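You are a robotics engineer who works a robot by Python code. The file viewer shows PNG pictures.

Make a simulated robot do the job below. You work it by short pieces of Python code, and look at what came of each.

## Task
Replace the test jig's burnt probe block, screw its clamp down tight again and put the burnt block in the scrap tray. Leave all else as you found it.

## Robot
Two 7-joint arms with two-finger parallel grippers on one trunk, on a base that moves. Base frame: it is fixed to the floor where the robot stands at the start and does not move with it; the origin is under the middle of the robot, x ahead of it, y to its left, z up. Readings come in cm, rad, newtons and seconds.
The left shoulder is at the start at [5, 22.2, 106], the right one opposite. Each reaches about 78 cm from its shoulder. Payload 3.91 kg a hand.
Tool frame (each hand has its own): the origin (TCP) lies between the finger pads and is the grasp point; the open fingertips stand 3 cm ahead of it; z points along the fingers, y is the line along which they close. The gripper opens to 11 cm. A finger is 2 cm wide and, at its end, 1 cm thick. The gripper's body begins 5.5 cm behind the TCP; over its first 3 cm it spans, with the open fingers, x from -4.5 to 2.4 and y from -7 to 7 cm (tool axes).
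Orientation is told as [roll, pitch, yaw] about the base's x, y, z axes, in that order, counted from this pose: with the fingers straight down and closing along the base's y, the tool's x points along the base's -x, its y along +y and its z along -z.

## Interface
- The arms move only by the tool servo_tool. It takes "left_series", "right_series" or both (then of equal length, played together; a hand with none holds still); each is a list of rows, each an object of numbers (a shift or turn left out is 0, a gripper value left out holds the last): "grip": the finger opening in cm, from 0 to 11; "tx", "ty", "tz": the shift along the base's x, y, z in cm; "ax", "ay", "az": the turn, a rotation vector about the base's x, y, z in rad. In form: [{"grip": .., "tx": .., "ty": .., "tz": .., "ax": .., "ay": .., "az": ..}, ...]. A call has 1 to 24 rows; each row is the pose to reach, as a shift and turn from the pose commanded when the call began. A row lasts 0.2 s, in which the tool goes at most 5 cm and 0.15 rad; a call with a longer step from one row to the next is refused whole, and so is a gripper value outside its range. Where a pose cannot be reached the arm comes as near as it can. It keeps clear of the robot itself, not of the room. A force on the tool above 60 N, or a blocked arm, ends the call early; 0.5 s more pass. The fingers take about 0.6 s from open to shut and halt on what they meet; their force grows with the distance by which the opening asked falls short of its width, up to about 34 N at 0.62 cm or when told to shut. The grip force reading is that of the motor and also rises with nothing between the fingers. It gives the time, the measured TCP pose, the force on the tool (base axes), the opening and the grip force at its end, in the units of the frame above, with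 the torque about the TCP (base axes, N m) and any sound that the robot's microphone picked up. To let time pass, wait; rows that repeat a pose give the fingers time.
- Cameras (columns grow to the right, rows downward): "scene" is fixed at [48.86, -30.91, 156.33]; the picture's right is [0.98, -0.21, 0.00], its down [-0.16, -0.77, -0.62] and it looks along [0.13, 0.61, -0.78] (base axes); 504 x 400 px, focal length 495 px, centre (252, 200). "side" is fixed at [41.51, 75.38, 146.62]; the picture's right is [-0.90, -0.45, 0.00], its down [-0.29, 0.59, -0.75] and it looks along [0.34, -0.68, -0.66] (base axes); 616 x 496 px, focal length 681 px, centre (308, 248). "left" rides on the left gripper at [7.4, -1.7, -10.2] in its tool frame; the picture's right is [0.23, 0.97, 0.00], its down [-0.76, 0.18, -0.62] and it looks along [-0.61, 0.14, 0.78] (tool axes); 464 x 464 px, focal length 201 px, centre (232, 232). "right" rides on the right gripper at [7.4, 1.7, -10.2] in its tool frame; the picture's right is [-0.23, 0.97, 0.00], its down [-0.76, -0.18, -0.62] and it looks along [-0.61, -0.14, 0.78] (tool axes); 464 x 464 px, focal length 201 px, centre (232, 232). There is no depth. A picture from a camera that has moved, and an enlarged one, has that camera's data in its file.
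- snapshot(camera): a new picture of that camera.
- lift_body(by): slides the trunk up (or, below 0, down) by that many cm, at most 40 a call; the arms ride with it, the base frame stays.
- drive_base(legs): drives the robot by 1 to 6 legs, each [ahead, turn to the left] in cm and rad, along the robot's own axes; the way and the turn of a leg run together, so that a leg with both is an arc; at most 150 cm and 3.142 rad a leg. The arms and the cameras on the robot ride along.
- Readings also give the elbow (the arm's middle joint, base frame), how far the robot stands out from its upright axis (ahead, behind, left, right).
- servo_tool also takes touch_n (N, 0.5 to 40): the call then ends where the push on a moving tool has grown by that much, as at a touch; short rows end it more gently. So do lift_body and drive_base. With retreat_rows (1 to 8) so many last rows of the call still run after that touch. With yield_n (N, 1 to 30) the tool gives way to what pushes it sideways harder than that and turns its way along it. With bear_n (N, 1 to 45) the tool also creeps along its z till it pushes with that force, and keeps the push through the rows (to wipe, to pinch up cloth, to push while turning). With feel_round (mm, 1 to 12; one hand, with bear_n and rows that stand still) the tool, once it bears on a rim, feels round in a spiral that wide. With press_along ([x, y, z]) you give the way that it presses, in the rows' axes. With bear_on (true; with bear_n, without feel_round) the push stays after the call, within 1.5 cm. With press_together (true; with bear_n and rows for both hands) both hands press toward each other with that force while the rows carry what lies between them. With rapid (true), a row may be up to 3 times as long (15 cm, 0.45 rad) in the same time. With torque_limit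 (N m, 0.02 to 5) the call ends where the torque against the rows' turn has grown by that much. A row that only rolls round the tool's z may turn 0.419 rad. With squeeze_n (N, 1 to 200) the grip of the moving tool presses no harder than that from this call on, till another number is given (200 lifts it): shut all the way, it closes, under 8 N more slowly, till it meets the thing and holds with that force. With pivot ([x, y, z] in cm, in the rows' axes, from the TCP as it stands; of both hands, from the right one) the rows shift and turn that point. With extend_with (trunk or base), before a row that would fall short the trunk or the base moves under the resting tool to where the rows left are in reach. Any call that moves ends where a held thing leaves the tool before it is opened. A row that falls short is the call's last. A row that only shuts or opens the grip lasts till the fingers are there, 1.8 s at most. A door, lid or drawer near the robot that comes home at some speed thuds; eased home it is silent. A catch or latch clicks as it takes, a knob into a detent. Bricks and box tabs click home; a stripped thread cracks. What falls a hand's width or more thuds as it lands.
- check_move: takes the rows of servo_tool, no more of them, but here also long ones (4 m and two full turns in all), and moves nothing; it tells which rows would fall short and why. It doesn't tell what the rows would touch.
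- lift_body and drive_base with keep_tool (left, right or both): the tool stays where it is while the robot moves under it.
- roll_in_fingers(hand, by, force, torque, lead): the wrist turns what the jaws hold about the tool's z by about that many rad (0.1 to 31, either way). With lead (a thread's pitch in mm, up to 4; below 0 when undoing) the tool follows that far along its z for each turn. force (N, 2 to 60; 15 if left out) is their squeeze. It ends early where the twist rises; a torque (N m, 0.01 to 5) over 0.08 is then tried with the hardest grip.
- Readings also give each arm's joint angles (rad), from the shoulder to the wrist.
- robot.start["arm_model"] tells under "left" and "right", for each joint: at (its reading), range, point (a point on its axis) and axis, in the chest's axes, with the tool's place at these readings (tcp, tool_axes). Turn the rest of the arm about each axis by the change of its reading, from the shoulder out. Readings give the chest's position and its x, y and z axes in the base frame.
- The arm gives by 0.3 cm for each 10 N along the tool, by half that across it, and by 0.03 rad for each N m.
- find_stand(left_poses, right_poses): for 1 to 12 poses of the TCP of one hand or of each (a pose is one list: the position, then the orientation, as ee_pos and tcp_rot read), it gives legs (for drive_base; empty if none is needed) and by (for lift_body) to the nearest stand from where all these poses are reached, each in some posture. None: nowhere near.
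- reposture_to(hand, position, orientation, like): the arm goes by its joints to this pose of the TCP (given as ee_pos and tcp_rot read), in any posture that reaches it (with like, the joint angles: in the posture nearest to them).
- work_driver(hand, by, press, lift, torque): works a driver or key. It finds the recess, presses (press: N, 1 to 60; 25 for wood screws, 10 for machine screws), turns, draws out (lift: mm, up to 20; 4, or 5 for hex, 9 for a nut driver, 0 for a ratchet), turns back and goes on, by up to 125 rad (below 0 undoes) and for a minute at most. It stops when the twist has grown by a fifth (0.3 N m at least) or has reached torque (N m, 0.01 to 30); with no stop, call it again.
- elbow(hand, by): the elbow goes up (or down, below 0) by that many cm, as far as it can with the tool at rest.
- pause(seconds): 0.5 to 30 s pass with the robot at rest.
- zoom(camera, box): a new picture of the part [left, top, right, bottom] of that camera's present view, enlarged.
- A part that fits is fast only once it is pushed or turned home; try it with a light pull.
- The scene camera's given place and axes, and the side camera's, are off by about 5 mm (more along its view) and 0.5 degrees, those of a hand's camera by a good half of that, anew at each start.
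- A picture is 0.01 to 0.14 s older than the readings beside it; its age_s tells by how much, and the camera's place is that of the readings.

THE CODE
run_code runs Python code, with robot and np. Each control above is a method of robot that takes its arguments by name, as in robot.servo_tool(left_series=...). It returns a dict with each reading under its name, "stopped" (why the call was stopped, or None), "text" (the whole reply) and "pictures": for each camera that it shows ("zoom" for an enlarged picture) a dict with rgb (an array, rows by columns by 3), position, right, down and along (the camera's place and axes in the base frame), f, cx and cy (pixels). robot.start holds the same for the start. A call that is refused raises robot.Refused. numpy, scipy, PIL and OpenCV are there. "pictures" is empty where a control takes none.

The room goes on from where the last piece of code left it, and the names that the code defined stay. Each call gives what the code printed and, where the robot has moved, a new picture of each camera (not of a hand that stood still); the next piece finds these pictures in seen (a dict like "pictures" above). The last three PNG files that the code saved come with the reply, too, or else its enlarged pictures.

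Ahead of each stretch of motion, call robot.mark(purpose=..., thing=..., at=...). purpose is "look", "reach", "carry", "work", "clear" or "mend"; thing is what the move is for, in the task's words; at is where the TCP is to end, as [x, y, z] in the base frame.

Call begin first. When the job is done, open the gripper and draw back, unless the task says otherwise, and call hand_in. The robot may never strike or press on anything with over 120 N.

Request:
begin()

```text
The code runs in /workdir/runs/start0.
clock: 0.0
left_ee_pos: [43.41, 36.91, 99.17]
left_tcp_rot: [0.001, 0.0, 0.0]
left_wrist_force: [-1.0, -0.2, -0.2]
left_torque: [-0.02, -0.05, 0.02]
left_finger_gap: 11.0
left_finger_force: 0.1
left_joint angles: [-0.576, 2.175, 0.592, 1.641, 2.061, -1.47, 0.386]
left_elbow: [15.99, 46.24, 120.46]
right_ee_pos: [34.08, -1.97, 101.88]
right_tcp_rot: [-0.001, 0.001, 0.001]
right_wrist_force: [-0.2, -0.3, -0.6]
right_torque: [0.02, -0.04, 0.01]
right_finger_gap: 11.01
right_finger_force: 0.1
right_joint angles: [1.836, 0.328, -1.347, 1.85, -1.237, 1.787, -1.553]
right_elbow: [32.86, -29.88, 113.79]
trunk travel left (down, up): [-30.2, 18.0]
robot x, y, heading: [-0.04, 0.28, 0.004]
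stands out: [47.9, 29.3, 53.2, 35.7]
chest position: [-0.01, -0.0, 105.99]
chest axes: [[1.0, 0.0, 0.0], [0.0, 1.0, 0.0], [0.0, 0.0, 1.0]]
at 0 s; pictures: scene, right, left, side
```

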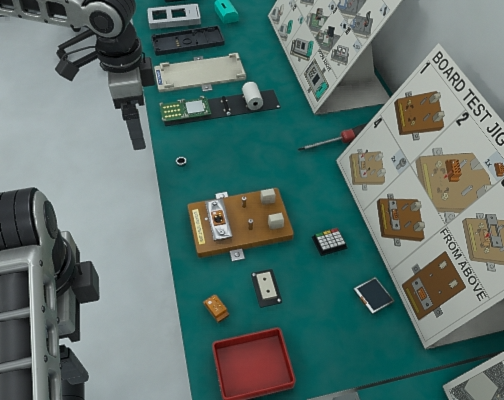

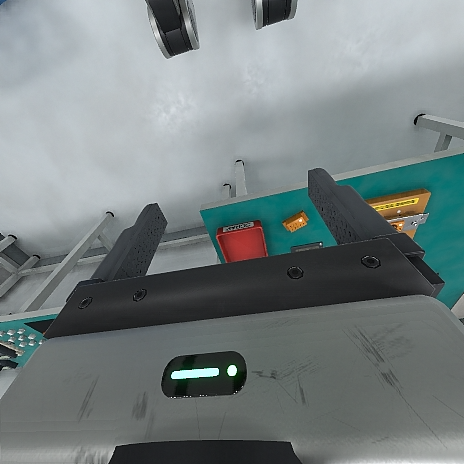

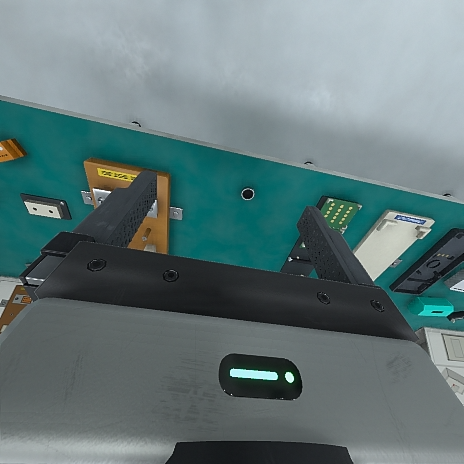

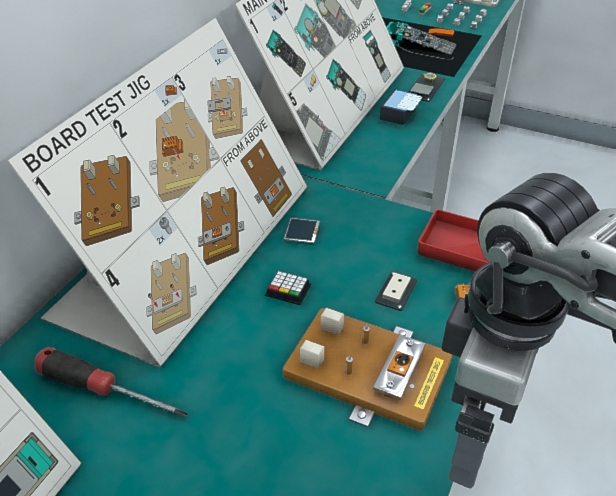

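```python
from PIL import Image
import json
def zs(cam, box, name):
    r = robot.zoom(camera=cam, box=box)
    p = r['pictures']['zoom']
    Image.fromarray(p['rgb']).save(name)
    print(name, p['rgb'].shape, p['f'], p['cx'], p['cy'])
    return p
z1=zs('scene',[180,180,300,275],'a.png')
z2=zs('side',[345,310,455,420],'b.png')
z3=zs('side',[10,10,320,370],'c.png')
print(robot.start.keys())
print(robot.start['arm_model'])
```

```text
a.png (400, 504, 3) 2077.2 302.4 84.5
b.png (496, 616, 3) 3072.4 -106.8 -279.6
c.png (496, 616, 3) 938.8 424.4 327.9
dict_keys(['stopped', 'text', 'clock', 'left_ee_pos', 'left_tcp_rot', 'left_wrist_force', 'left_torque', 'left_finger_gap', 'left_finger_force', 'left_joint angles', 'left_elbow', 'right_ee_pos', 'right_tcp_rot', 'right_wrist_force', 'right_torque', 'right_finger_gap', 'right_finger_force', 'right_joint angles', 'right_elbow', 'trunk travel left (down, up)', 'robot x, y, heading', 'stands out', 'chest position', 'chest axes', 'pictures', 'arm_model'])
{'left': {'at': [-0.57578, 2.17451, 0.59219, 1.64078, 2.06106, -1.47027, 0.38537], 'range': [[-1.15192, 2.96706], [-0.40143, 2.56563], [-2.56563, 2.56563], [0.03491, 2.51327], [-2.86234, 2.86234], [-2.00713, 2.00713], [-3.00197, 3.00197]], 'point': [[5.0, 15.78, 0.0], [5.0, 22.22, 0.0], [7.76, 29.57, 4.25], [16.09, 46.09, 14.04], [25.34, 44.24, 14.06], [43.4, 36.92, 12.11], [43.41, 36.93, 6.61]], 'axis': [[0.0, -1.0, 0.0], [0.8387, 0.0, -0.5445], [-0.3091, -0.8232, -0.4762], [0.0962, 0.4711, -0.8768], [-0.9222, 0.3737, 0.0996], [-0.3758, -0.9267, -0.0021], [-0.0015, -0.0016, 1.0]], 'slides': [False, False, False, False, False, False, False], 'tcp': [43.43, 36.96, -6.89], 'tool_axes': [[-1.0, -0.0001, -0.0015], [-0.0002, 1.0, 0.0016], [0.0015, 0.0016, -1.0]]}, 'right': {'at': [1.83521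, 0.32777, -1.34722, 1.85075, -1.23744, 1.78792, -1.55264], 'range': [[-1.15192, 2.96706], [-0.40143, 2.56563], [-2.56563, 2.56563], [0.03491, 2.51327], [-2.86234, 2.86234], [-2.00713, 2.00713], [-3.00197, 3.00197]], 'point': [[5.0, -15.78, 0.0], [5.0, -22.22, 0.0], [13.16, -25.1, 2.21], [32.69, -29.96, 7.96], [34.42, -21.07, 10.59], [34.09, -1.95, 14.82], [34.09, -1.95, 9.32]], 'axis': [[0.0, -1.0, 0.0], [0.2613, 0.0, -0.9652], [0.9139, -0.3219, 0.2474], [-0.3237, -0.21, 0.9226], [-0.017, 0.9762, 0.2162], [-0.9998, -0.0174, -0.0001], [0.0001, 0.0007, -1.0]], 'slides': [False, False, False, False, False, False, False], 'tcp': [34.09, -1.94, -4.18], 'tool_axes': [[-1.0, 0.0007, -0.0001], [0.0007, 1.0, 0.0007], [0.0001, 0.0007, -1.0]]}}
at 0 s; pictures: a.png, b.png, c.png
```

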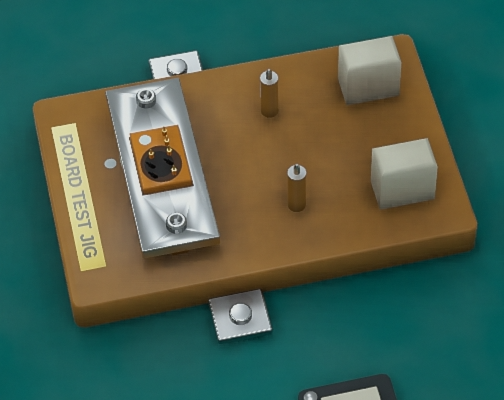

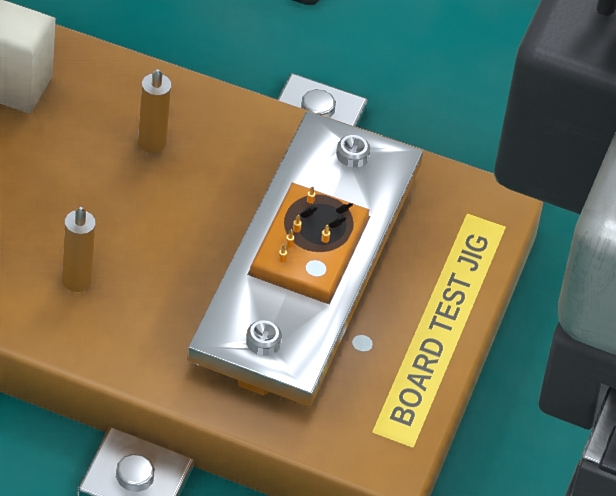

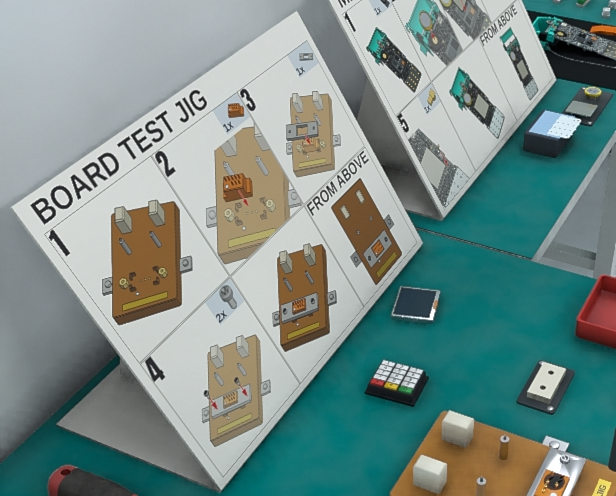

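```python
z1=zs('side',[60,140,150,255],'a.png')
z2=zs('side',[140,75,225,210],'b.png')
z3=zs('side',[190,35,265,150],'c.png')
```

```text
a.png (496, 616, 3) 2938.8 1183.5 465.8
b.png (496, 616, 3) 2503.4 769.1 635.6
c.png (496, 616, 3) 2938.8 655.2 918.7
at 0 s; pictures: a.png, b.png, c.png
```

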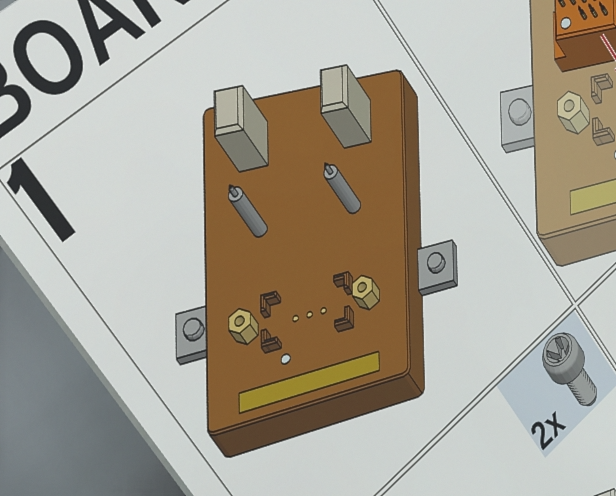

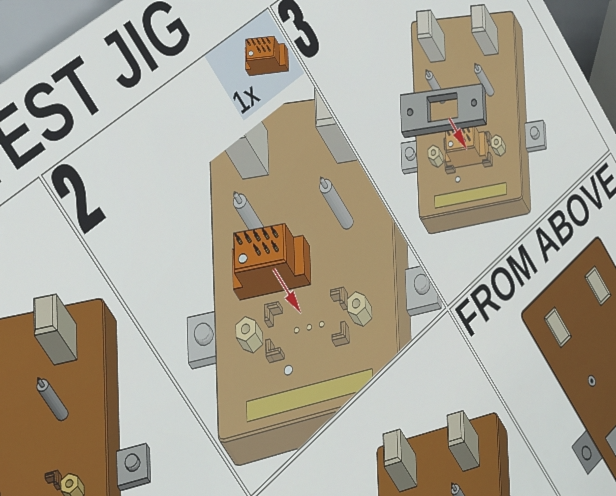

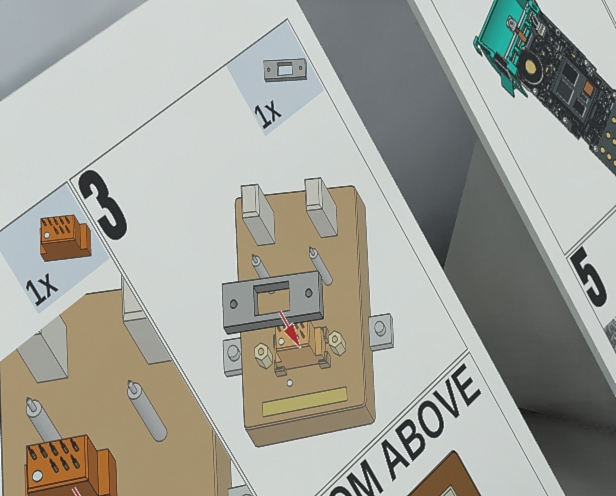

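```python
z1=zs('side',[130,205,205,340],'a.png')
z2=zs('side',[185,180,255,270],'b.png')
z3=zs('scene',[395,235,480,330],'c.png')
```

```text
a.png (496, 616, 3) 2503.4 824.2 158.0
b.png (496, 616, 3) 3755.1 793.0 374.8
c.png (400, 504, 3) 2082.5 -529.1 -147.4
at 0 s; pictures: a.png, b.png, c.png
```

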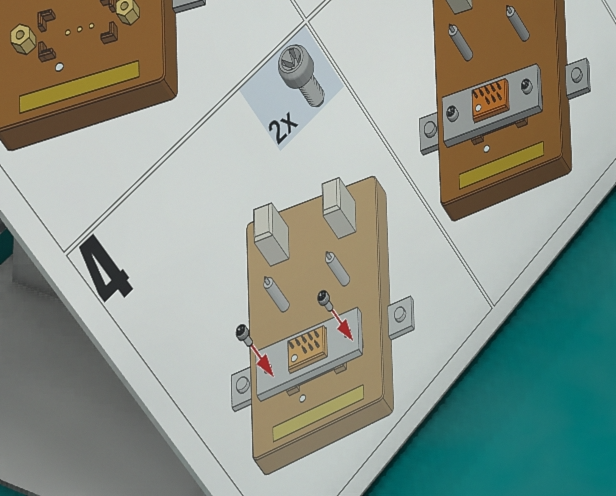

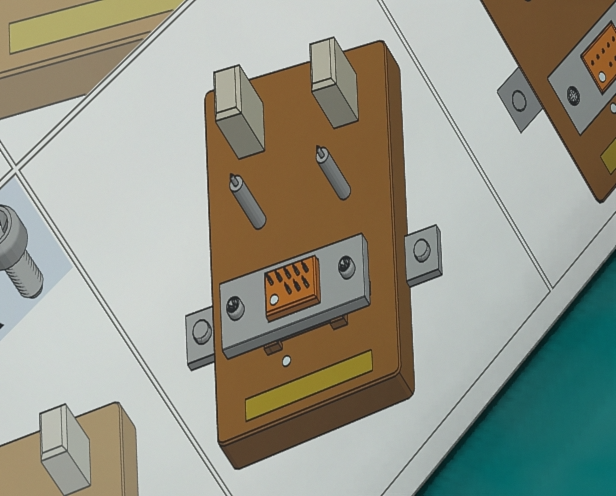

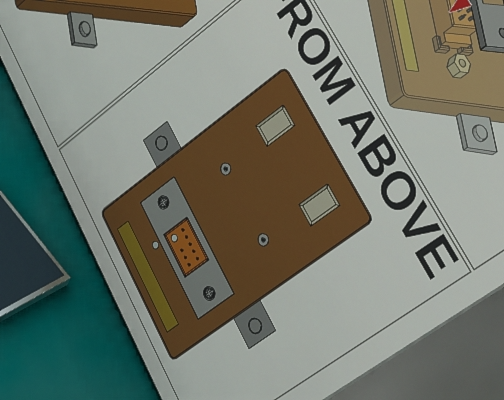

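```python
z1=zs('scene',[185,280,255,335],'a.png')
z2=zs('side',[25,325,205,440],'b.png')
z3=zs('scene',[150,130,220,185],'c.png')
```

```text
a.png (400, 504, 3) 3561.0 482.4 -574.0
b.png (496, 616, 3) 2331.8 968.5 -212.3
c.png (400, 504, 3) 3561.0 734.4 506.0
at 0 s; pictures: a.png, b.png, c.png
```

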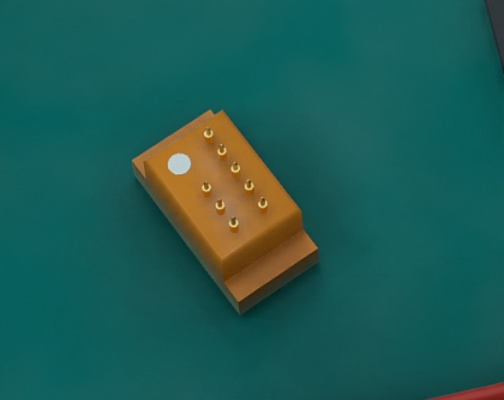

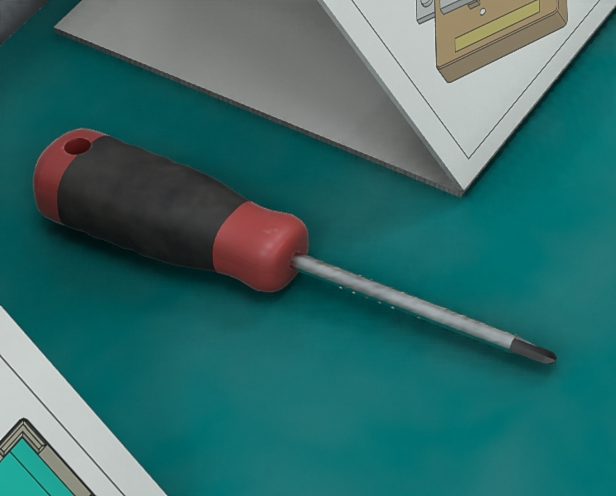

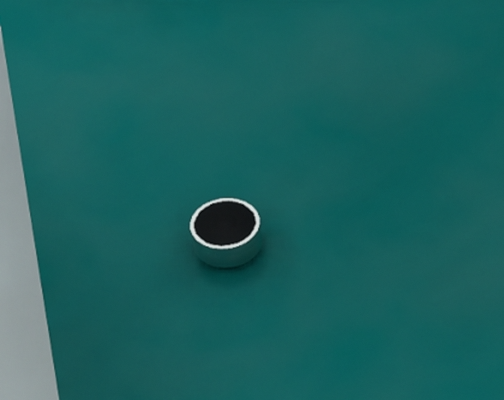

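```python
Z={}
Z['s_jig']=zs('scene',[185,192,269,258],'a.png')
Z['d_jig']=zs('side',[350,318,452,400],'b.png')
Z['l_jig']=zs('left',[70,140,200,270],'c.png')
for k in ['scene','side','left','right']:
    p=robot.start['pictures'][k]
    print(k,{a:b for a,b in p.items() if a!='rgb'})
```

```text
a.png (400, 504, 3) 2967.5 402.0 50.0
b.png (496, 616, 3) 4115.0 -253.6 -422.4
c.png (464, 464, 3) 717.3 578.2 328.4
scene {'position': array([ 48.86, -30.91, 156.33]), 'right': array([ 0.9781, -0.2083,  0.    ]), 'down': array([-0.1633, -0.7667, -0.6209]), 'along': array([ 0.1293,  0.6073, -0.7839]), 'f': 494.6, 'cx': 252.0, 'cy': 200.0, 'age_s': 0.096}
side {'position': array([ 41.51,  75.38, 146.62]), 'right': array([-0.895 , -0.4461,  0.    ]), 'down': array([-0.2927,  0.5873, -0.7546]), 'along': array([ 0.3366, -0.6754, -0.6562]), 'f': 681.4, 'cx': 308.0, 'cy': 248.0, 'age_s': 0.107}
left {'position': array([ 36.07,  35.17, 109.44]), 'right': array([-0.2268,  0.9739,  0.0021]), 'down': array([0.7608, 0.1758, 0.6247]), 'along': array([ 0.6081,  0.1433, -0.7808]), 'f': 201.0, 'cx': 232.0, 'cy': 232.0, 'age_s': 0.09}
right {'position': array([ 26.5 ,  -0.26, 111.94]), 'right': array([2.276e-01, 9.738e-01, 8.000e-04]), 'down': array([ 0.7626, -0.1788,  0.6216]), 'along': array([ 0.6055, -0.1409, -0.7833]), 'f': 201.0, 'cx': 232.0, 'cy': 232.0, 'age_s': 0.088}
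at 0 s; pictures: a.png, b.png, c.png
```

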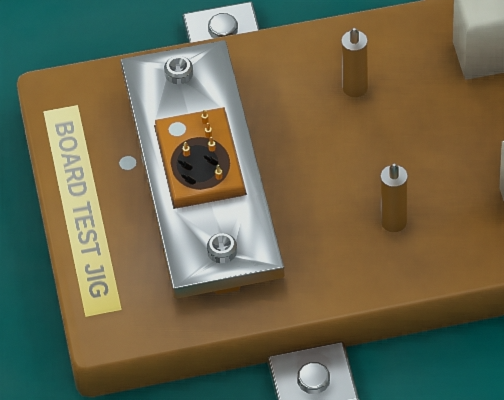

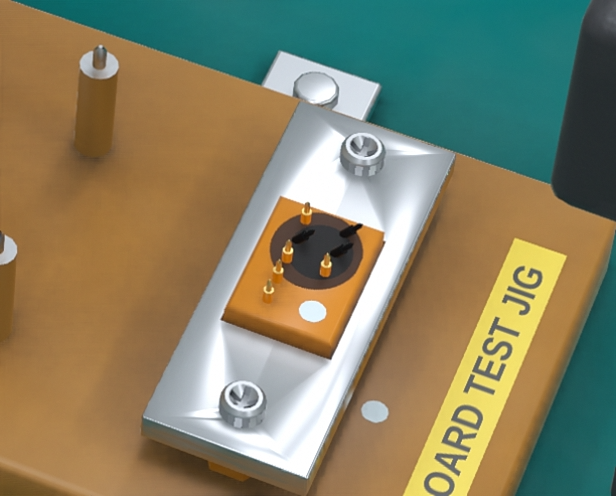

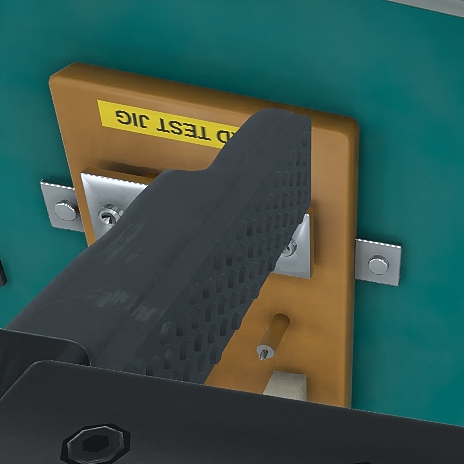

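```python
np.set_printoptions(precision=3,suppress=True,linewidth=150)
def ray(p,u,v):
    d=np.array(p['along'])+np.array(p['right'])*(u-p['cx'])/p['f']+np.array(p['down'])*(v-p['cy'])/p['f']
    return np.array(p['position'],float), d/np.linalg.norm(d)
def tri(*obs):
    A=np.zeros((3,3));b=np.zeros(3);R=[]
    for p,u,v in obs:
        o,d=ray(p,u,v);M=np.eye(3)-np.outer(d,d);A+=M;b+=M@o;R.append((o,M))
    x=np.linalg.solve(A,b)
    return x,[round(float(np.linalg.norm(M@(x-o))),2) for o,M in R]
def proj(p,X):
    d=np.array(X,float)-p['position'];z=d@p['along']
    return np.array([p['cx']+p['f']*(d@p['right'])/z,p['cy']+p['f']*(d@p['down'])/z])
def onz(p,u,v,z):
    o,d=ray(p,u,v);return o+d*(z-o[2])/d[2]
s,d,l=Z['s_jig'],Z['d_jig'],Z['l_jig']
pts={'screwL':((179,65),(242,397),None),'screwR':((221,244),(362,148),(109,217)),
'dot':((127.5,163),(374.5,411),None),'bdot':((177,129),(312.5,311),None),
'cl_LN':((121.5,58),(307,478),None),'cl_LF':((226,41),(142,419),(312,278)),'cl_RN':((174,288),(455,153),(81,174)),'cl_RF':((283,268),(301,102),None),
'pinR':((394,166),(100,47),None),'boltR':((314,375),(316,87),(64,211))}
for k,(a,b,c) in pts.items():
    print(k,tri((s,*a),(d,*b)), tri((s,*a),(d,*b),(l,*c)) if c else '')
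Z['s_drv']=zs('scene',[290,105,374,171],'a.png')
Z['d_drv']=zs('side',[25,325,205,440],'b.png')
Z['r_t']=zs('right',[200,170,330,300],'c.png')
```

```text
screwL (array([54.488, 26.984, 82.855]), [0.5, 0.5]) 
screwR (array([54.607, 19.987, 82.823]), [0.49, 0.49]) (array([54.713, 19.878, 83.142]), [0.63, 0.46, 0.39])
dot (array([52.396, 24.811, 81.118]), [0.5, 0.5]) 
bdot (array([54.008, 24.46 , 82.915]), [0.49, 0.49]) 
cl_LN (array([52.774, 27.925, 82.482]), [0.49, 0.49]) 
cl_LF (array([56.128, 27.996, 82.402]), [0.48, 0.48]) (array([56.251, 27.895, 82.715]), [0.65, 0.41, 0.41])
cl_RN (array([52.962, 18.943, 82.462]), [0.47, 0.47]) (array([53.095, 18.863, 82.777]), [0.63, 0.41, 0.41])
cl_RF (array([56.282, 19.02 , 82.416]), [0.47, 0.47]) 
pinR (array([60.096, 20.899, 84.041]), [0.48, 0.48]) 
boltR (array([56.685, 16.507, 80.179]), [0.46, 0.46]) (array([56.775, 16.401, 80.509]), [0.59, 0.44, 0.38])
a.png (400, 504, 3) 2967.5 -228.0 572.0
b.png (496, 616, 3) 2331.8 968.5 -212.3
c.png (464, 464, 3) 717.3 114.2 221.3
at 0 s; pictures: a.png, b.png, c.png
```

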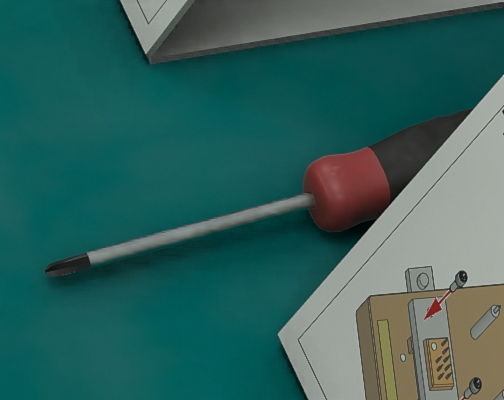

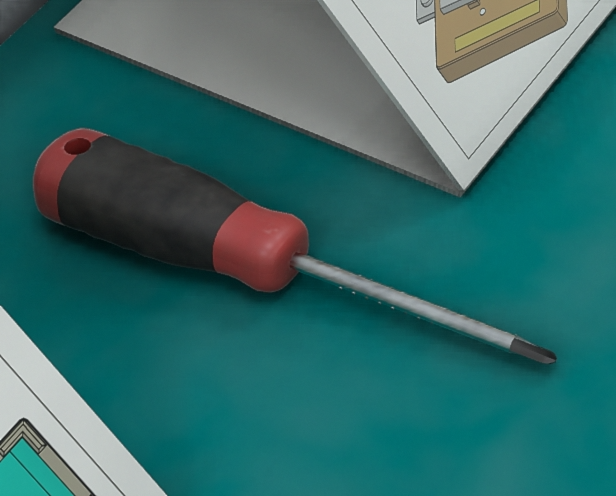

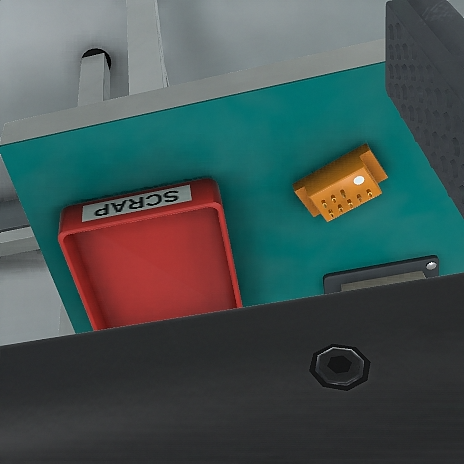

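```python
s,d=Z['s_drv'],Z['d_drv']
print('tip',tri((s,45,271),(d,557,359)))
print('black',tri((s,89,258),(d,513,344)))
print('shaft root',tri((s,313,199),(d,294,261)))
print('stand corner',tri((s,279,335),(d,463,192)))
S0,D0=robot.start['pictures']['scene'],robot.start['pictures']['side']
print('stand top L',tri((S0,439,43),(D0,9,161)))
print('stand bottom R',tri((S0,426,348),(D0,307,186)))
for uv in [(145,110),(160,220),(191,399)]: print('edge',onz(S0,*uv,80))
print('handle end',onz(d,38,170,81.4))
print('stand base back',onz(d,54,28,80))
print('other stand', onz(s,150,60,80), onz(D0,80,463,80), onz(S0,388,101,80))
Z['s_lf']=zs('scene',[90,85,174,160],'a.png')
Z['d_lf']=zs('side',[420,385,540,496],'b.png')
Z['l_f']=zs('left',[0,100,464,464],'c.png')
```

```text
tip (array([74.319, 39.673, 80.189]), [0.53, 0.53])
black (array([75.976, 39.884, 80.278]), [0.51, 0.51])
shaft root (array([84.552, 40.684, 80.733]), [0.5, 0.5])
stand corner (array([81.544, 35.114, 80.025]), [0.49, 0.49])
stand top L (array([ 96.417,  35.474, 106.136]), [0.32, 0.32])
stand bottom R (array([82.48 , -6.918, 80.135]), [0.24, 0.24])
edge [42.878 59.181 80.   ]
edge [43.271 27.119 80.   ]
edge [44.649 -6.948 80.   ]
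handle end [95.511 41.839 81.4  ]
stand base back [101.184  35.449  80.   ]
other stand [80.673 49.512 80.   ] [82.014 49.991 80.   ] [98.727 50.496 80.   ]
a.png (400, 504, 3) 2637.8 892.0 613.3
b.png (496, 616, 3) 3044.7 -460.6 -612.2
c.png (464, 464, 3) 201.0 232.0 232.0
at 0 s; pictures: a.png, b.png, c.png
```

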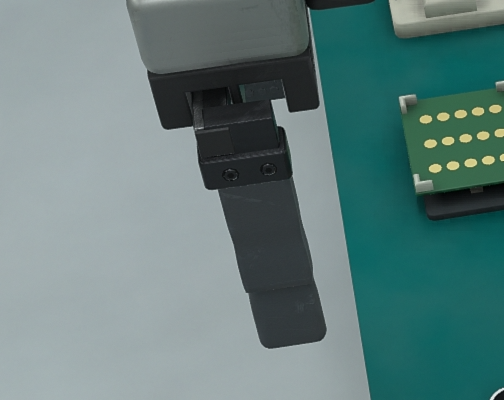

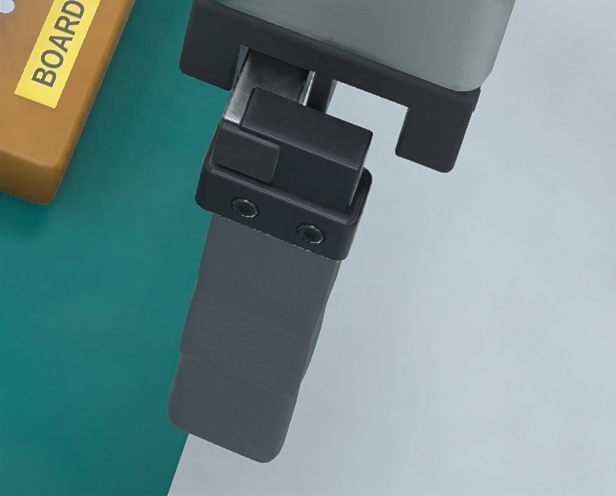

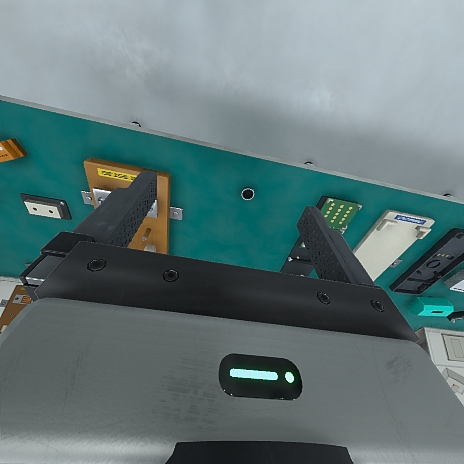

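```python
Z['d_jig2']=zs('side',[330,330,455,432],'a.png')
Z['l_a']=zs('left',[75,150,153,228],'b.png')
Z['r_a']=zs('right',[358,170,436,248],'c.png')
```

```text
a.png (496, 616, 3) 3313.4 -102.9 -398.7
b.png (464, 464, 3) 1195.5 933.9 487.8
c.png (464, 464, 3) 1195.5 -749.5 368.8
at 0 s; pictures: a.png, b.png, c.png
```

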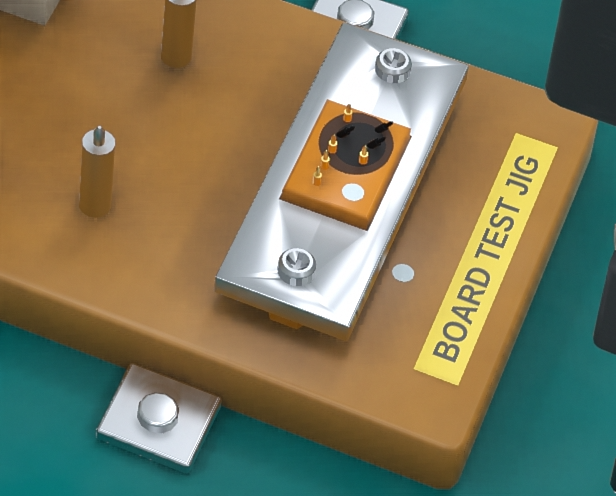

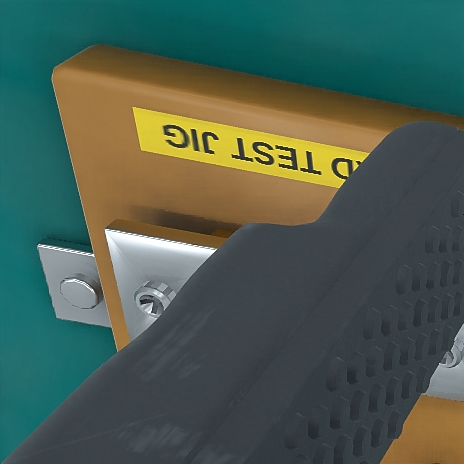

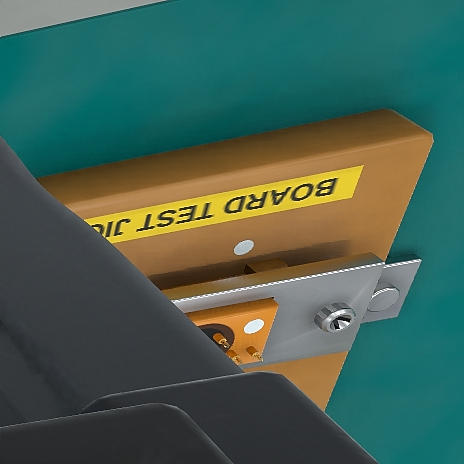

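```python
Z['s_mic']=zs('scene',[145,90,245,170],'a.png')
Z['l_b']=zs('left',[235,150,375,290],'b.png')
Z['r_b']=zs('right',[262,185,340,263],'c.png')
```

```text
a.png (400, 504, 3) 2472.9 537.0 550.0
b.png (464, 464, 3) 666.0 -9.9 271.8
c.png (464, 464, 3) 1195.5 -178.5 279.6
at 0 s; pictures: a.png, b.png, c.png
```

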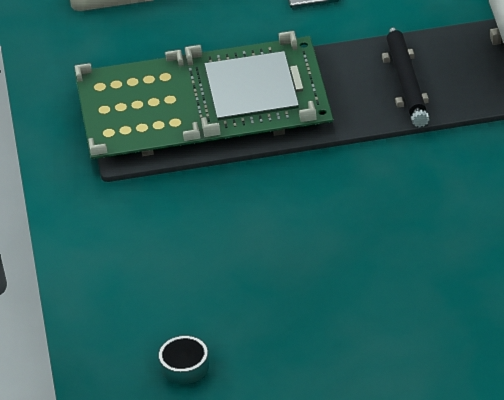

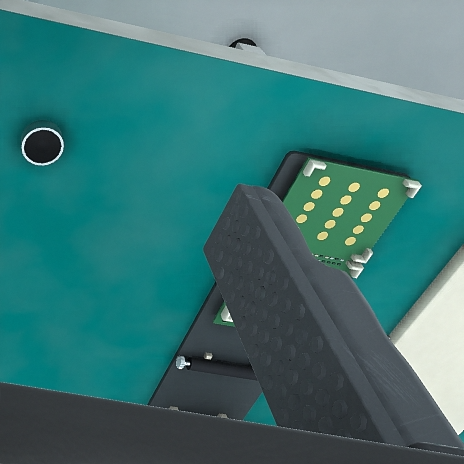

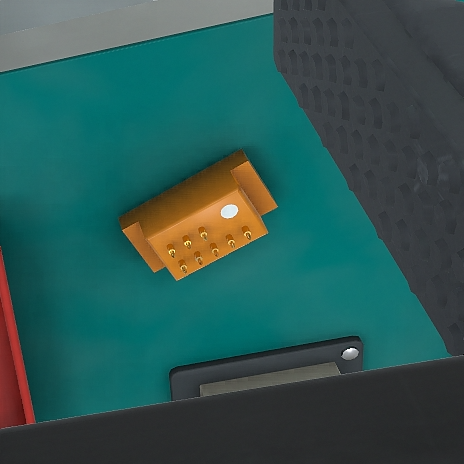

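```python
Z['s_sp']=zs('scene',[195,255,295,335],'a.png')
Z['l_c']=zs('left',[0,130,95,225],'b.png')
Z['d_sp']=zs('side',[365,205,490,315],'c.png')
```

```text
a.png (400, 504, 3) 2472.9 287.0 -275.0
b.png (464, 464, 3) 981.5 1133.1 498.2
c.png (496, 616, 3) 3072.4 -230.8 193.9
at 0 s; pictures: a.png, b.png, c.png
```

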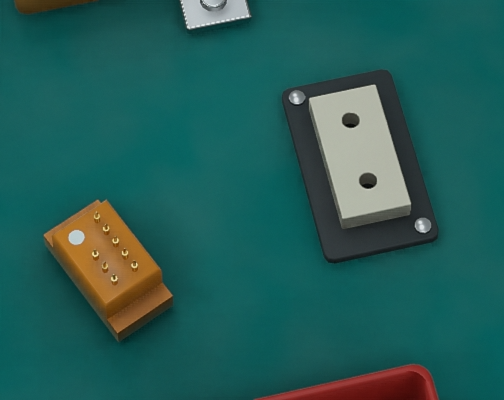

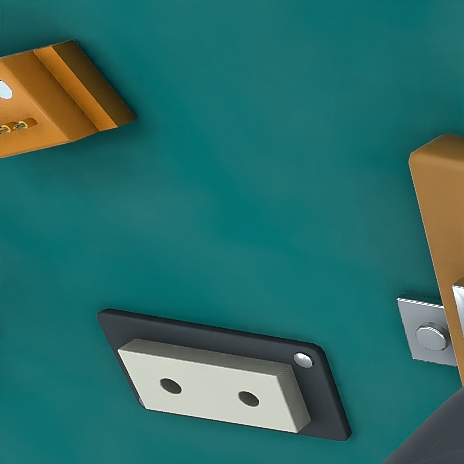

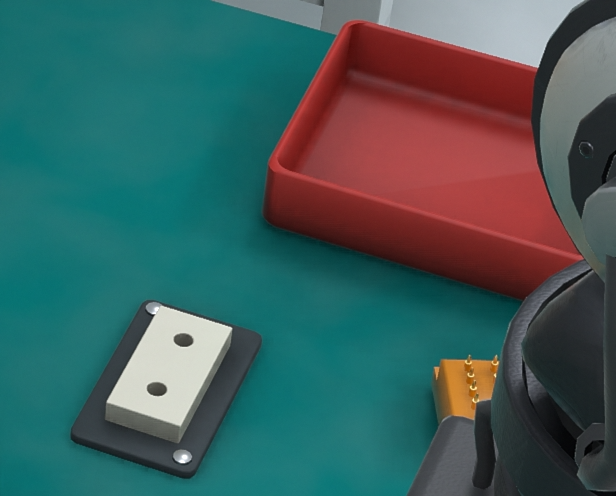

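```python
from scipy.spatial.transform import Rotation as Rot
from scipy.optimize import least_squares
R0=np.diag([-1.,1,-1])
def rpy2R(rpy): return Rot.from_euler('xyz',rpy).as_matrix()@R0
def R2rpy(R): return Rot.from_matrix(R@R0.T).as_euler('xyz')
CAMS=['scene','side','left','right']
CORR={c:np.zeros(6) for c in CAMS}
for k in Z: Z[k]['cam']={'s':'scene','d':'side','l':'left','r':'right'}[k[0]]
S0['cam']='scene';D0['cam']='side';Z['S0']=S0;Z['D0']=D0
def fix(p,C=None):
    c=(C or CORR)[p['cam']]
    R=np.array([p['right'],p['down'],p['along']]).T
    R2=R@Rot.from_rotvec(c[3:]).as_matrix()
    return dict(position=np.array(p['position'])+R@c[:3],right=R2[:,0],down=R2[:,1],along=R2[:,2],f=p['f'],cx=p['cx'],cy=p['cy'])
OBS=[]
def ob(name,**kw):
    for k,uv in kw.items(): OBS.append((name,k,np.array(uv,float)))
ob('screwL',s_jig=(179,65),d_jig=(242,397),r_a=(339,320))
ob('screwR',s_jig=(221,244),d_jig=(362,148),l_a=(150,302))
ob('dot',s_jig=(127.5,163),d_jig=(374.5,411),r_a=(244,247))
ob('bdot',s_jig=(177,129),d_jig=(312.5,311),r_a=(254,326))
ob('cl_LN',s_jig=(121.5,58),d_jig=(307,478),r_a=(385,263))
ob('cl_LF',s_jig=(226,41),d_jig=(142,419),l_jig=(312,278))
ob('cl_RN',s_jig=(174,288),d_jig=(455,153),l_a=(105,229))
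ob('cl_RF',s_jig=(283,268),d_jig=(301,102))
ob('pinR',s_jig=(394,166),d_jig=(100,47))
ob('pinL',s_jig=(354,31),d_jig2=(99,129),l_jig=(263,357))
ob('boltR',s_jig=(314,375),d_jig=(316,87),l_a=(78,293))
ob('boltL',s_jig=(223,24),d_jig2=(157,409),l_jig=(378,266),r_a=(385,299))
ob('lab_LN',s_jig=(43.5,110),d_jig2=(458,385),r_a=(364,165))
ob('lab_LF',s_jig=(78,105),d_jig2=(414.5,368),r_a=(352,198))
ob('lab_RN',s_jig=(85.5,317),d_jig2=(558,147),l_a=(132,107))
ob('lab_RF',s_jig=(121.5,310),d_jig2=(516,134),l_a=(140,150))
ob('mic',s_mic=(183.5,353),l_b=(42.5,146))
ob('pad1',s_mic=(109,132.5),l_b=(324.5,181))
ob('pad3',s_mic=(100,87),l_b=(383.5,193))
ob('ndot',s_sp=(76,237),r_b=(229,211.5))
ob('h1',s_sp=(350.5,120),l_c=(249,399),d_sp=(157,389))
ob('h2',s_sp=(368,180.5),l_c=(171,386),d_sp=(183.5,340))
ob('riv',s_sp=(297,97),l_c=(302.5,360),d_sp=(182.5,456),r_b=(350,353))
ob('dtip',s_drv=(45,271),d_drv=(557,359))
ob('dblack',s_drv=(89,258),d_drv=(513,344))
ob('stc',s_drv=(279,335),d_drv=(463,192))
ob('stTL',S0=(439,43),D0=(9,161))
ob('stBR',S0=(426,348),D0=(307,186))
LP0=np.array(robot.start['left_ee_pos']);LR0=rpy2R(robot.start['left_tcp_rot'])
EXTRA=[]  # functions (C,P,q)->residuals
def ex0(C,P,q):
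    r=[]
    for k,sg,uv,uv2 in [('s_lf',-1,(249.5,172),(294,345.5)),('d_lf',1,(277,221),(220,446))]:
        p=fix(Z[k],C)
        r+=list((proj(p,LP0+LR0@np.array([0,sg*(5.5+q[0]),q[1]]))-uv)/2.)
        r+=list((proj(p,LP0+LR0@np.array([0,sg*(5.5+q[2]),q[3]]))-uv2)/3.)
    r+=[(q[0]-2)/2,(q[1]+4)/3,(q[2]-0.9)/0.15,(q[3]-2.97)/0.1]
    return r
EXTRA.append(ex0)
Q=np.array([2,-4,0.9,3.0]+[0.]*20)
def BA(verbose=True):
    global CORR,PT,Q
    names=sorted({o[0] for o in OBS})
    P0=[]
    for n in names:
        P0.append(tri(*[(fix(Z[k]),*uv) for m,k,uv in OBS if m==n])[0])
    x0=np.concatenate([np.concatenate([CORR[c] for c in CAMS]),Q,np.ravel(P0)])
    nq=len(Q)
    def un(x):
        return {c:x[6*i:6*i+6] for i,c in enumerate(CAMS)},{n:x[24+nq+3*i:27+nq+3*i] for i,n in enumerate(names)},x[24:24+nq]
    def res(x):
        C,P,q=un(x);r=[];F={k:fix(Z[k],C) for k in {o[1] for o in OBS}}
        for n,k,uv in OBS: r+=list((proj(F[k],P[n])-uv)/1.2)
        for c in CAMS:
            sc=1 if c in('scene','side') else 0.6
            r+=list(C[c][:3]/(np.array([.4,.4,.7])*sc))+list(C[c][3:]/(0.007*sc))
        for e in EXTRA: r+=list(e(C,P,q))
        r+=list(q*1e-3)
        return np.array(r)
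    sol=least_squares(res,x0)
    CORR,PT,Q=un(sol.x)
    cov=np.linalg.inv(sol.jac.T@sol.jac);sd=np.sqrt(np.diag(cov));_,SP,_=un(sd)
    if verbose:
        print('cost',sol.cost,'n',len(sol.fun)-len(x0))
        for c in CAMS: print(c,CORR[c][:3],np.degrees(CORR[c][3:]))
        for n in names: print(n,PT[n],SP[n])
        print(Q[:12])
        for i,(n,k,uv) in enumerate(OBS):
            if np.hypot(*sol.fun[2*i:2*i+2])>1.8: print('big',n,k,sol.fun[2*i:2*i+2]*1.2)
BA()
```

```text
cost 14.173119177949967 n 78
scene [ 0.372  0.285 -0.094] [0.318 0.297 0.326]
side [ 0.195 -0.188  0.251] [0.226 0.12  0.037]
left [-0.061 -0.089 -0.061] [ 0.004 -0.037 -0.017]
right [ 0.149  0.291 -0.049] [-0.252 -0.132  0.052]
bdot [54.358 24.104 83.467] [0.093 0.101 0.191]
boltL [56.76  30.152 80.763] [0.102 0.099 0.203]
boltR [56.978 16.148 80.75 ] [0.115 0.127 0.207]
cl_LF [56.476 27.621 82.948] [0.098 0.1   0.194]
cl_LN [53.146 27.558 83.026] [0.087 0.095 0.191]
cl_RF [56.593 18.654 82.967] [0.108 0.119 0.197]
cl_RN [53.287 18.624 83.012] [0.098 0.115 0.195]
dblack [76.345 39.311 80.761] [0.185 0.144 0.228]
dot [52.757 24.475 81.694] [0.091 0.101 0.196]
dtip [74.69  39.112 80.678] [0.178 0.141 0.226]
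h1 [60.549  9.933 81.175] [0.134 0.149 0.214]
h2 [60.587  7.536 81.17 ] [0.138 0.157 0.216]
lab_LF [51.566 27.037 81.741] [0.086 0.097 0.195]
lab_LN [50.476 27.041 81.735] [0.084 0.096 0.194]
lab_RF [51.692 19.071 81.695] [0.096 0.114 0.199]
lab_RN [50.603 19.058 81.71 ] [0.094 0.114 0.198]
mic [50.1   40.969 81.033] [0.092 0.128 0.237]
ndot [50.566  7.188 81.919] [0.118 0.152 0.217]
pad1 [48.581 54.69  81.51 ] [0.105 0.254 0.314]
pad3 [48.525 57.853 81.52 ] [0.111 0.301 0.34 ]
pinL [60.314 25.888 84.521] [0.111 0.106 0.192]
pinR [60.405 20.486 84.565] [0.116 0.117 0.192]
riv [59.027 11.592 80.484] [0.128 0.14  0.213]
screwL [54.841 26.609 83.379] [0.093 0.098 0.191]
screwR [54.928 19.601 83.37 ] [0.101 0.113 0.194]
stBR [82.522 -7.379 80.775] [0.297 0.281 0.355]
stTL [ 96.849  34.676 106.384] [0.303 0.232 0.26 ]
stc [81.881 34.509 80.501] [0.211 0.154 0.234]
[ 1.641 -4.877  0.972  2.994 -0.    -0.     0.     0.    -0.    -0.     0.     0.   ]
at 0 s; pictures: none, as the robot has not moved
```

```python
def zz(key,cam,box,name=None):
    r = robot.zoom(camera=cam, box=[int(round(b)) for b in box]); p=r['pictures']['zoom']; p['cam']=cam; Z[key]=p
    if name: Image.fromarray(p['rgb']).save(name)
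    return p
zz('s_g','scene',[30,0,190,160],'a.png');zz('d_g','side',[400,160,616,496],'b.png')
def Rt(yaw=0,tilt=0,roll=0):
    # tilt>0: fingers lean ahead
    return Rot.from_euler('xyz',[roll,-tilt,yaw]).as_matrix()@R0
gl=[85.4,40.2,83.2,0,-0.66,0.097]
L=[gl,[55,23,85,0,0,0],[55,23,85,0,0,-1.57],[51,6,84,0,0,0.4],[54,-3,88,0,0,0]]
Rr=[[54.8,26.6,102,0,0,0],[54.9,19.6,102,0,0,0],[54.8,26.6,108,0,0,0]]
print(robot.find_stand(left_poses=L,right_poses=Rr)['text'])
print(robot.find_stand(left_poses=[gl])['text'])
print(robot.find_stand(left_poses=[[100,40,83.2,0,-0.66,0.097]])['text'])
print(robot.find_stand(left_poses=[[93,40,83.2,0,-0.66,0.097]])['text'])
```

```text
legs: [[0.0, 0.244], [30.92, 0.0], [0.0, -0.244]]
by: 10.0
legs: [[0.0, 0.588], [27.04, 0.0], [0.0, -0.588]]
by: 0.0
legs: [[0.0, 0.785], [31.82, 0.0], [0.0, -1.833]]
by: 0.0
legs: [[0.0, 0.464], [33.54, 0.0], [0.0, -0.464]]
by: 0.0
at 0 s; pictures: scene, side, a.png, b.png
```

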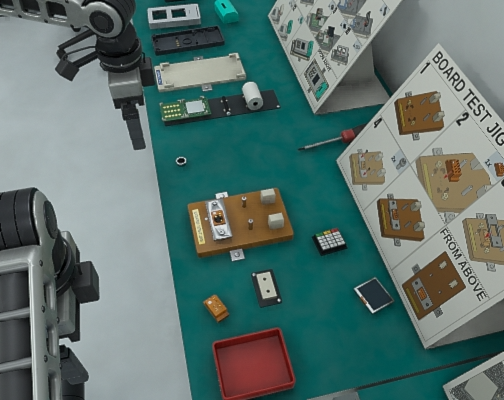

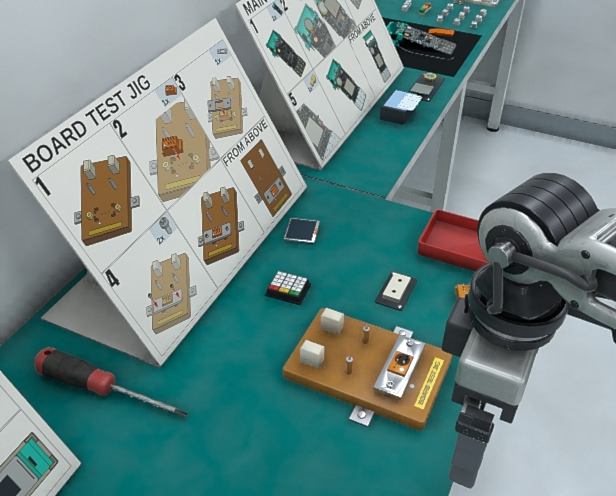

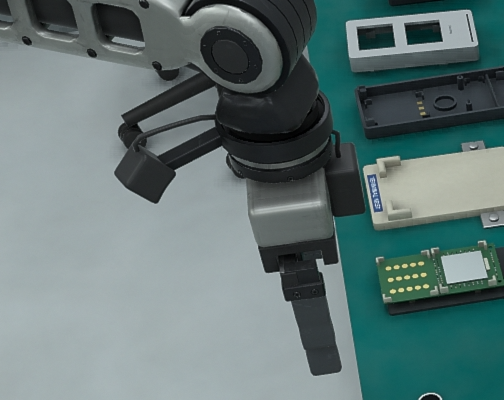

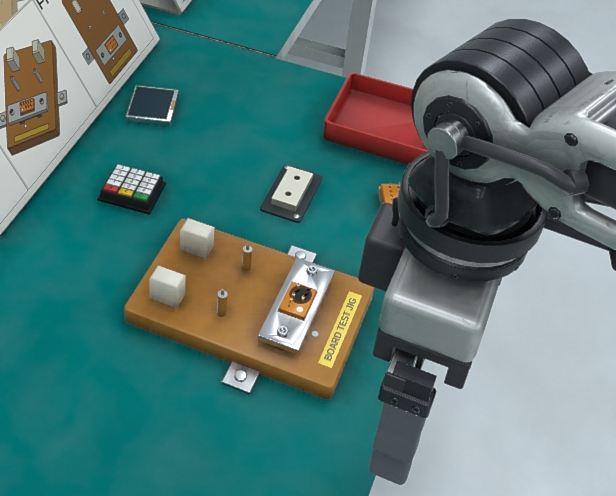

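```python
L0,Rr0=robot.start['pictures']['left'],robot.start['pictures']['right']
for uv in [(240,162),(227,186),(175,50),(275,20),(417,120),(110,213)]: print('r',uv,onz(Rr0,*uv,0))
for uv in [(136,123),(309,163),(449,195)]: print('l',uv,onz(L0,*uv,0))
AM=robot.start['arm_model']
def fk(h,q):
    m=AM[h];R=np.eye(3);t=np.zeros(3);A=[];P=[]
    for i in range(7):
        a=np.array(m['axis'][i]);p=np.array(m['point'][i])
        A.append(R@a);P.append(R@p+t)
        Ri=Rot.from_rotvec(a*(q[i]-m['at'][i])).as_matrix()
        t=R@(p-Ri@p)+t;R=R@Ri
    return R@np.array(m['tcp'])+t,R@np.array(m['tool_axes']).T,np.array(A),np.array(P)
def ik(h,p,R,q0,chest,hd=0):
    Rc=Rot.from_euler('z',hd).as_matrix();p=Rc.T@(np.array(p)-chest);R=Rc.T@R
    rg=np.array(AM[h]['range']);q0=np.clip(q0,rg[:,0]+.051,rg[:,1]-.051)
    def f(q):
        a,b,_,_=fk(h,q);return np.r_[a-p,30*Rot.from_matrix(b@R.T).as_rotvec(),0.1*(q-q0)]
    s=least_squares(f,q0,bounds=(rg[:,0]+.05,rg[:,1]-.05))
    return s.x,np.linalg.norm(s.fun[:6]),Rc@fk(h,s.x)[3][3]+chest
from scipy.spatial.transform import Slerp
def simpath(h,poses,chest,hd=0,q=None):
    q=np.array(AM[h]['at'] if q is None else q);Rc=Rot.from_euler('z',hd).as_matrix()
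    a,b,_,_=fk(h,q);a=Rc@a+chest;b=Rc@b
    for p,R in poses:
        sl=Slerp([0,1],Rot.from_matrix([b,R]));em=0
        for t in np.linspace(0,1,6)[1:]:
            q,e,el=ik(h,a+(np.array(p)-a)*t,sl(t).as_matrix(),q,chest,hd);em=max(em,e)
        print(h,np.array(p),q,round(em,2),el);a=np.array(p);b=R
ch=np.array([22,14,113.])
simpath('left',[([85.8,40.2,83.3],Rt(.097,.52)),([62,32,101],Rt(-0.9,1.4)),([55,23,85],Rt()),([55,23,85],Rt(-1.57)),([51,6,84],Rt(-1.1)),([54,-3,87],Rt(-1.57))],ch)
simpath('right',[([55,23,102],Rt()),([55,27,102],Rt(1.57))],ch)
zz('r_legs','right',[120,0,464,230],'a.png')
```

```text
r (240, 162) [65.574 -4.725  0.   ]
r (227, 186) [ 77.938 -15.281   0.   ]
r (175, 50) [ 14.066 -21.474   0.   ]
r (275, 20) [14.818 19.659  0.   ]
r (417, 120) [65.176 84.52   0.   ]
r (110, 213) [ 79.015 -95.263   0.   ]
l (136, 123) [65.745 -5.574  0.   ]
l (309, 163) [64.688 85.357  0.   ]
l (449, 195) [ 63.408 177.537   0.   ]
left [85.8 40.2 83.3] [-1.102  2.516  0.496  1.562  1.422 -0.439  1.157] 8.35 [ 49.808  52.888 122.584]
left [ 62  32 101] [-1.102  1.64   0.72   2.32   0.904  0.14   0.408] 2.17 [ 30.683  65.822 113.183]
left [55 23 85] [-1.102  2.516  0.806  2.26   1.575 -0.888  1.489] 5.88 [ 49.895  52.491 123.048]
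left [55 23 85] [-1.102  2.516  0.806  2.26   1.575 -0.888 -0.081] 5.88 [ 49.895  52.491 123.047]
left [51  6 84] [-1.102  2.516  0.976  2.378  1.599 -0.824  0.541] 19.23 [ 49.888  52.318 123.338]
left [54 -3 87] [-1.102  2.516  1.1    2.317  1.702 -0.826  0.018] 25.68 [ 49.857  52.216 123.562]
right [ 55  23 102] [ 1.751 -0.017 -1.479  1.649 -1.383  1.644 -1.46 ] 0.0 [ 56.212  -5.737 118.523]
right [ 55  27 102] [ 1.591 -0.17  -1.327  1.554 -1.571  1.809 -2.952] 1.64 [ 55.996  -1.284 114.063]
at 0 s; pictures: a.png
```

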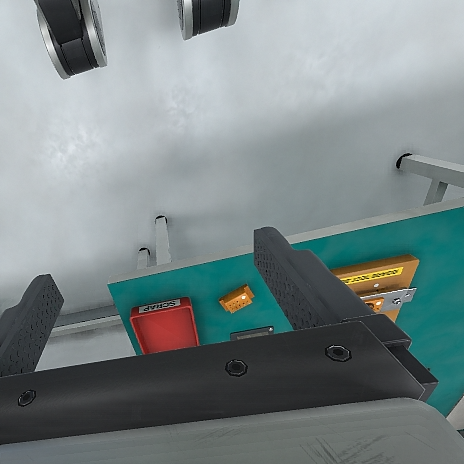

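```python
rng=np.random.default_rng(0)
def sols(h,p,R,chest,hd=0,n=40):
    rg=np.array(AM[h]['range']);out=[]
    for i in range(n):
        q,e,el=ik(h,p,R,rng.uniform(rg[:,0],rg[:,1]),chest,hd)
        if e<0.1: out.append((min((q-rg[:,0]).min(),(rg[:,1]-q).min()),q,el))
    out.sort(key=lambda a:-a[0]);return out
for p,R in [([85.8,40.2,83.3],Rt(.097,.52)),([55,23,85],Rt()),([51,6,84],Rt(0.4))]:
    print(p)
    for m,q,el in sols('left',p,R,ch)[::3]: print('  ',round(m,2),q,el)
print('start pose')
for m,q,el in sols('left',LP0,LR0,np.array([0,0,106.]))[::2]: print('  ',round(m,2),q,el)
```

```text
[85.8, 40.2, 83.3]
   1.02 [ 1.262  0.626 -1.483  1.156  1.017 -0.984  0.775] [ 51.143  52.049 105.485]
   0.79 [ 0.94   0.506 -0.835  1.157  0.656 -1.213  0.544] [49.386 49.352 98.293]
   0.67 [ 1.483  0.604 -1.896  1.156 -1.906  0.815 -2.264] [ 52.41   51.579 110.114]
   0.46 [ 0.74   0.055  0.024  1.157  0.001 -1.379  0.048] [48.52  37.916 92.411]
   0.05 [ 1.709 -0.351  2.377  1.156  1.543  0.545  2.293] [ 55.35   27.276 115.481]
   0.05 [ 1.761 -0.292  2.516  1.156 -1.733 -0.464 -0.832] [ 55.628  28.786 116.877]
   0.05 [ 1.709 -0.351  2.377  1.156 -1.598 -0.545 -0.848] [ 55.35   27.276 115.483]
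[55, 23, 85]
   0.4 [ 1.635  0.544 -1.971  2.115 -1.718  1.229 -1.557] [ 53.411  50.059 113.924]
   0.4 [ 1.547  0.572 -1.877  2.115  1.384 -1.31   1.571] [ 53.037  50.728 111.783]
   0.3 [ 1.064  0.592 -1.362  2.115 -1.973  1.708 -1.691] [ 49.747  51.204 100.838]
   0.05 [ 2.127  0.167 -2.516  2.115 -1.37   0.619 -1.577] [ 52.944  40.021 127.225]
   0.05 [ 0.764  0.492 -1.041  2.115  0.98  -1.957  1.311] [46.447 48.762 94.174]
[51, 6, 84]
   0.35 [ 1.561 -0.051 -1.896  1.785 -1.652  1.256 -0.892] [ 56.622  32.822 112.069]
   0.23 [ 1.816 -0.167 -2.103  1.785 -1.423  0.969 -0.902] [ 55.441  29.57  119.064]
   0.11 [ 2.003 -0.294 -2.247  1.785  1.949 -0.748  2.161] [ 52.98   26.109 123.617]
   0.05 [ 0.828 -0.039 -1.276  1.785  0.852 -1.957  1.961] [49.244 33.154 93.361]
   0.05 [ 0.828 -0.039 -1.276  1.785  0.852 -1.957  1.961] [49.246 33.155 93.363]
start pose
   0.37 [-0.781  2.062  0.919  1.64   1.916 -1.619  0.451] [ 16.724  47.717 116.115]
   0.31 [-0.79   2.059  0.932  1.64  -1.23   1.624 -2.689] [ 16.755  47.758 115.977]
   0.29 [ 2.169  1.129 -1.955  1.64  -1.315  1.717 -2.66 ] [ 17.322  48.333 113.493]
   0.25 [ 2.071  1.143 -1.824  1.64   1.788 -1.76   0.492] [ 17.627  48.495 112.328]
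   0.15 [ 2.487 -0.186  2.415  1.64   0.599  1.147  2.325] [ 24.142  18.021 128.491]
   0.12 [-1.033  2.003  1.268  1.64  -1.339  1.744 -2.653] [ 17.51   48.442 112.765]
   0.05 [ 1.609  1.133 -1.218  1.64  -1.526  1.957 -2.623] [ 19.284  48.379 107.242]
   0.05 [ 1.609  1.133 -1.217  1.64  -1.526  1.957 -2.623] [ 19.284  48.38  107.242]
   0.05 [ 2.548  0.981 -2.516  1.64   2.045 -1.489  0.394] [ 16.154  46.301 119.622]
   0.05 [ 2.28  -0.351  2.108  1.64   0.909  1.33   2.12 ] [ 27.318  13.589 123.813]
   0.05 [ 2.28  -0.351  2.108  1.64   0.909  1.33   2.12 ] [ 27.317  13.589 123.813]
at 0 s; pictures: none, as the robot has not moved
```

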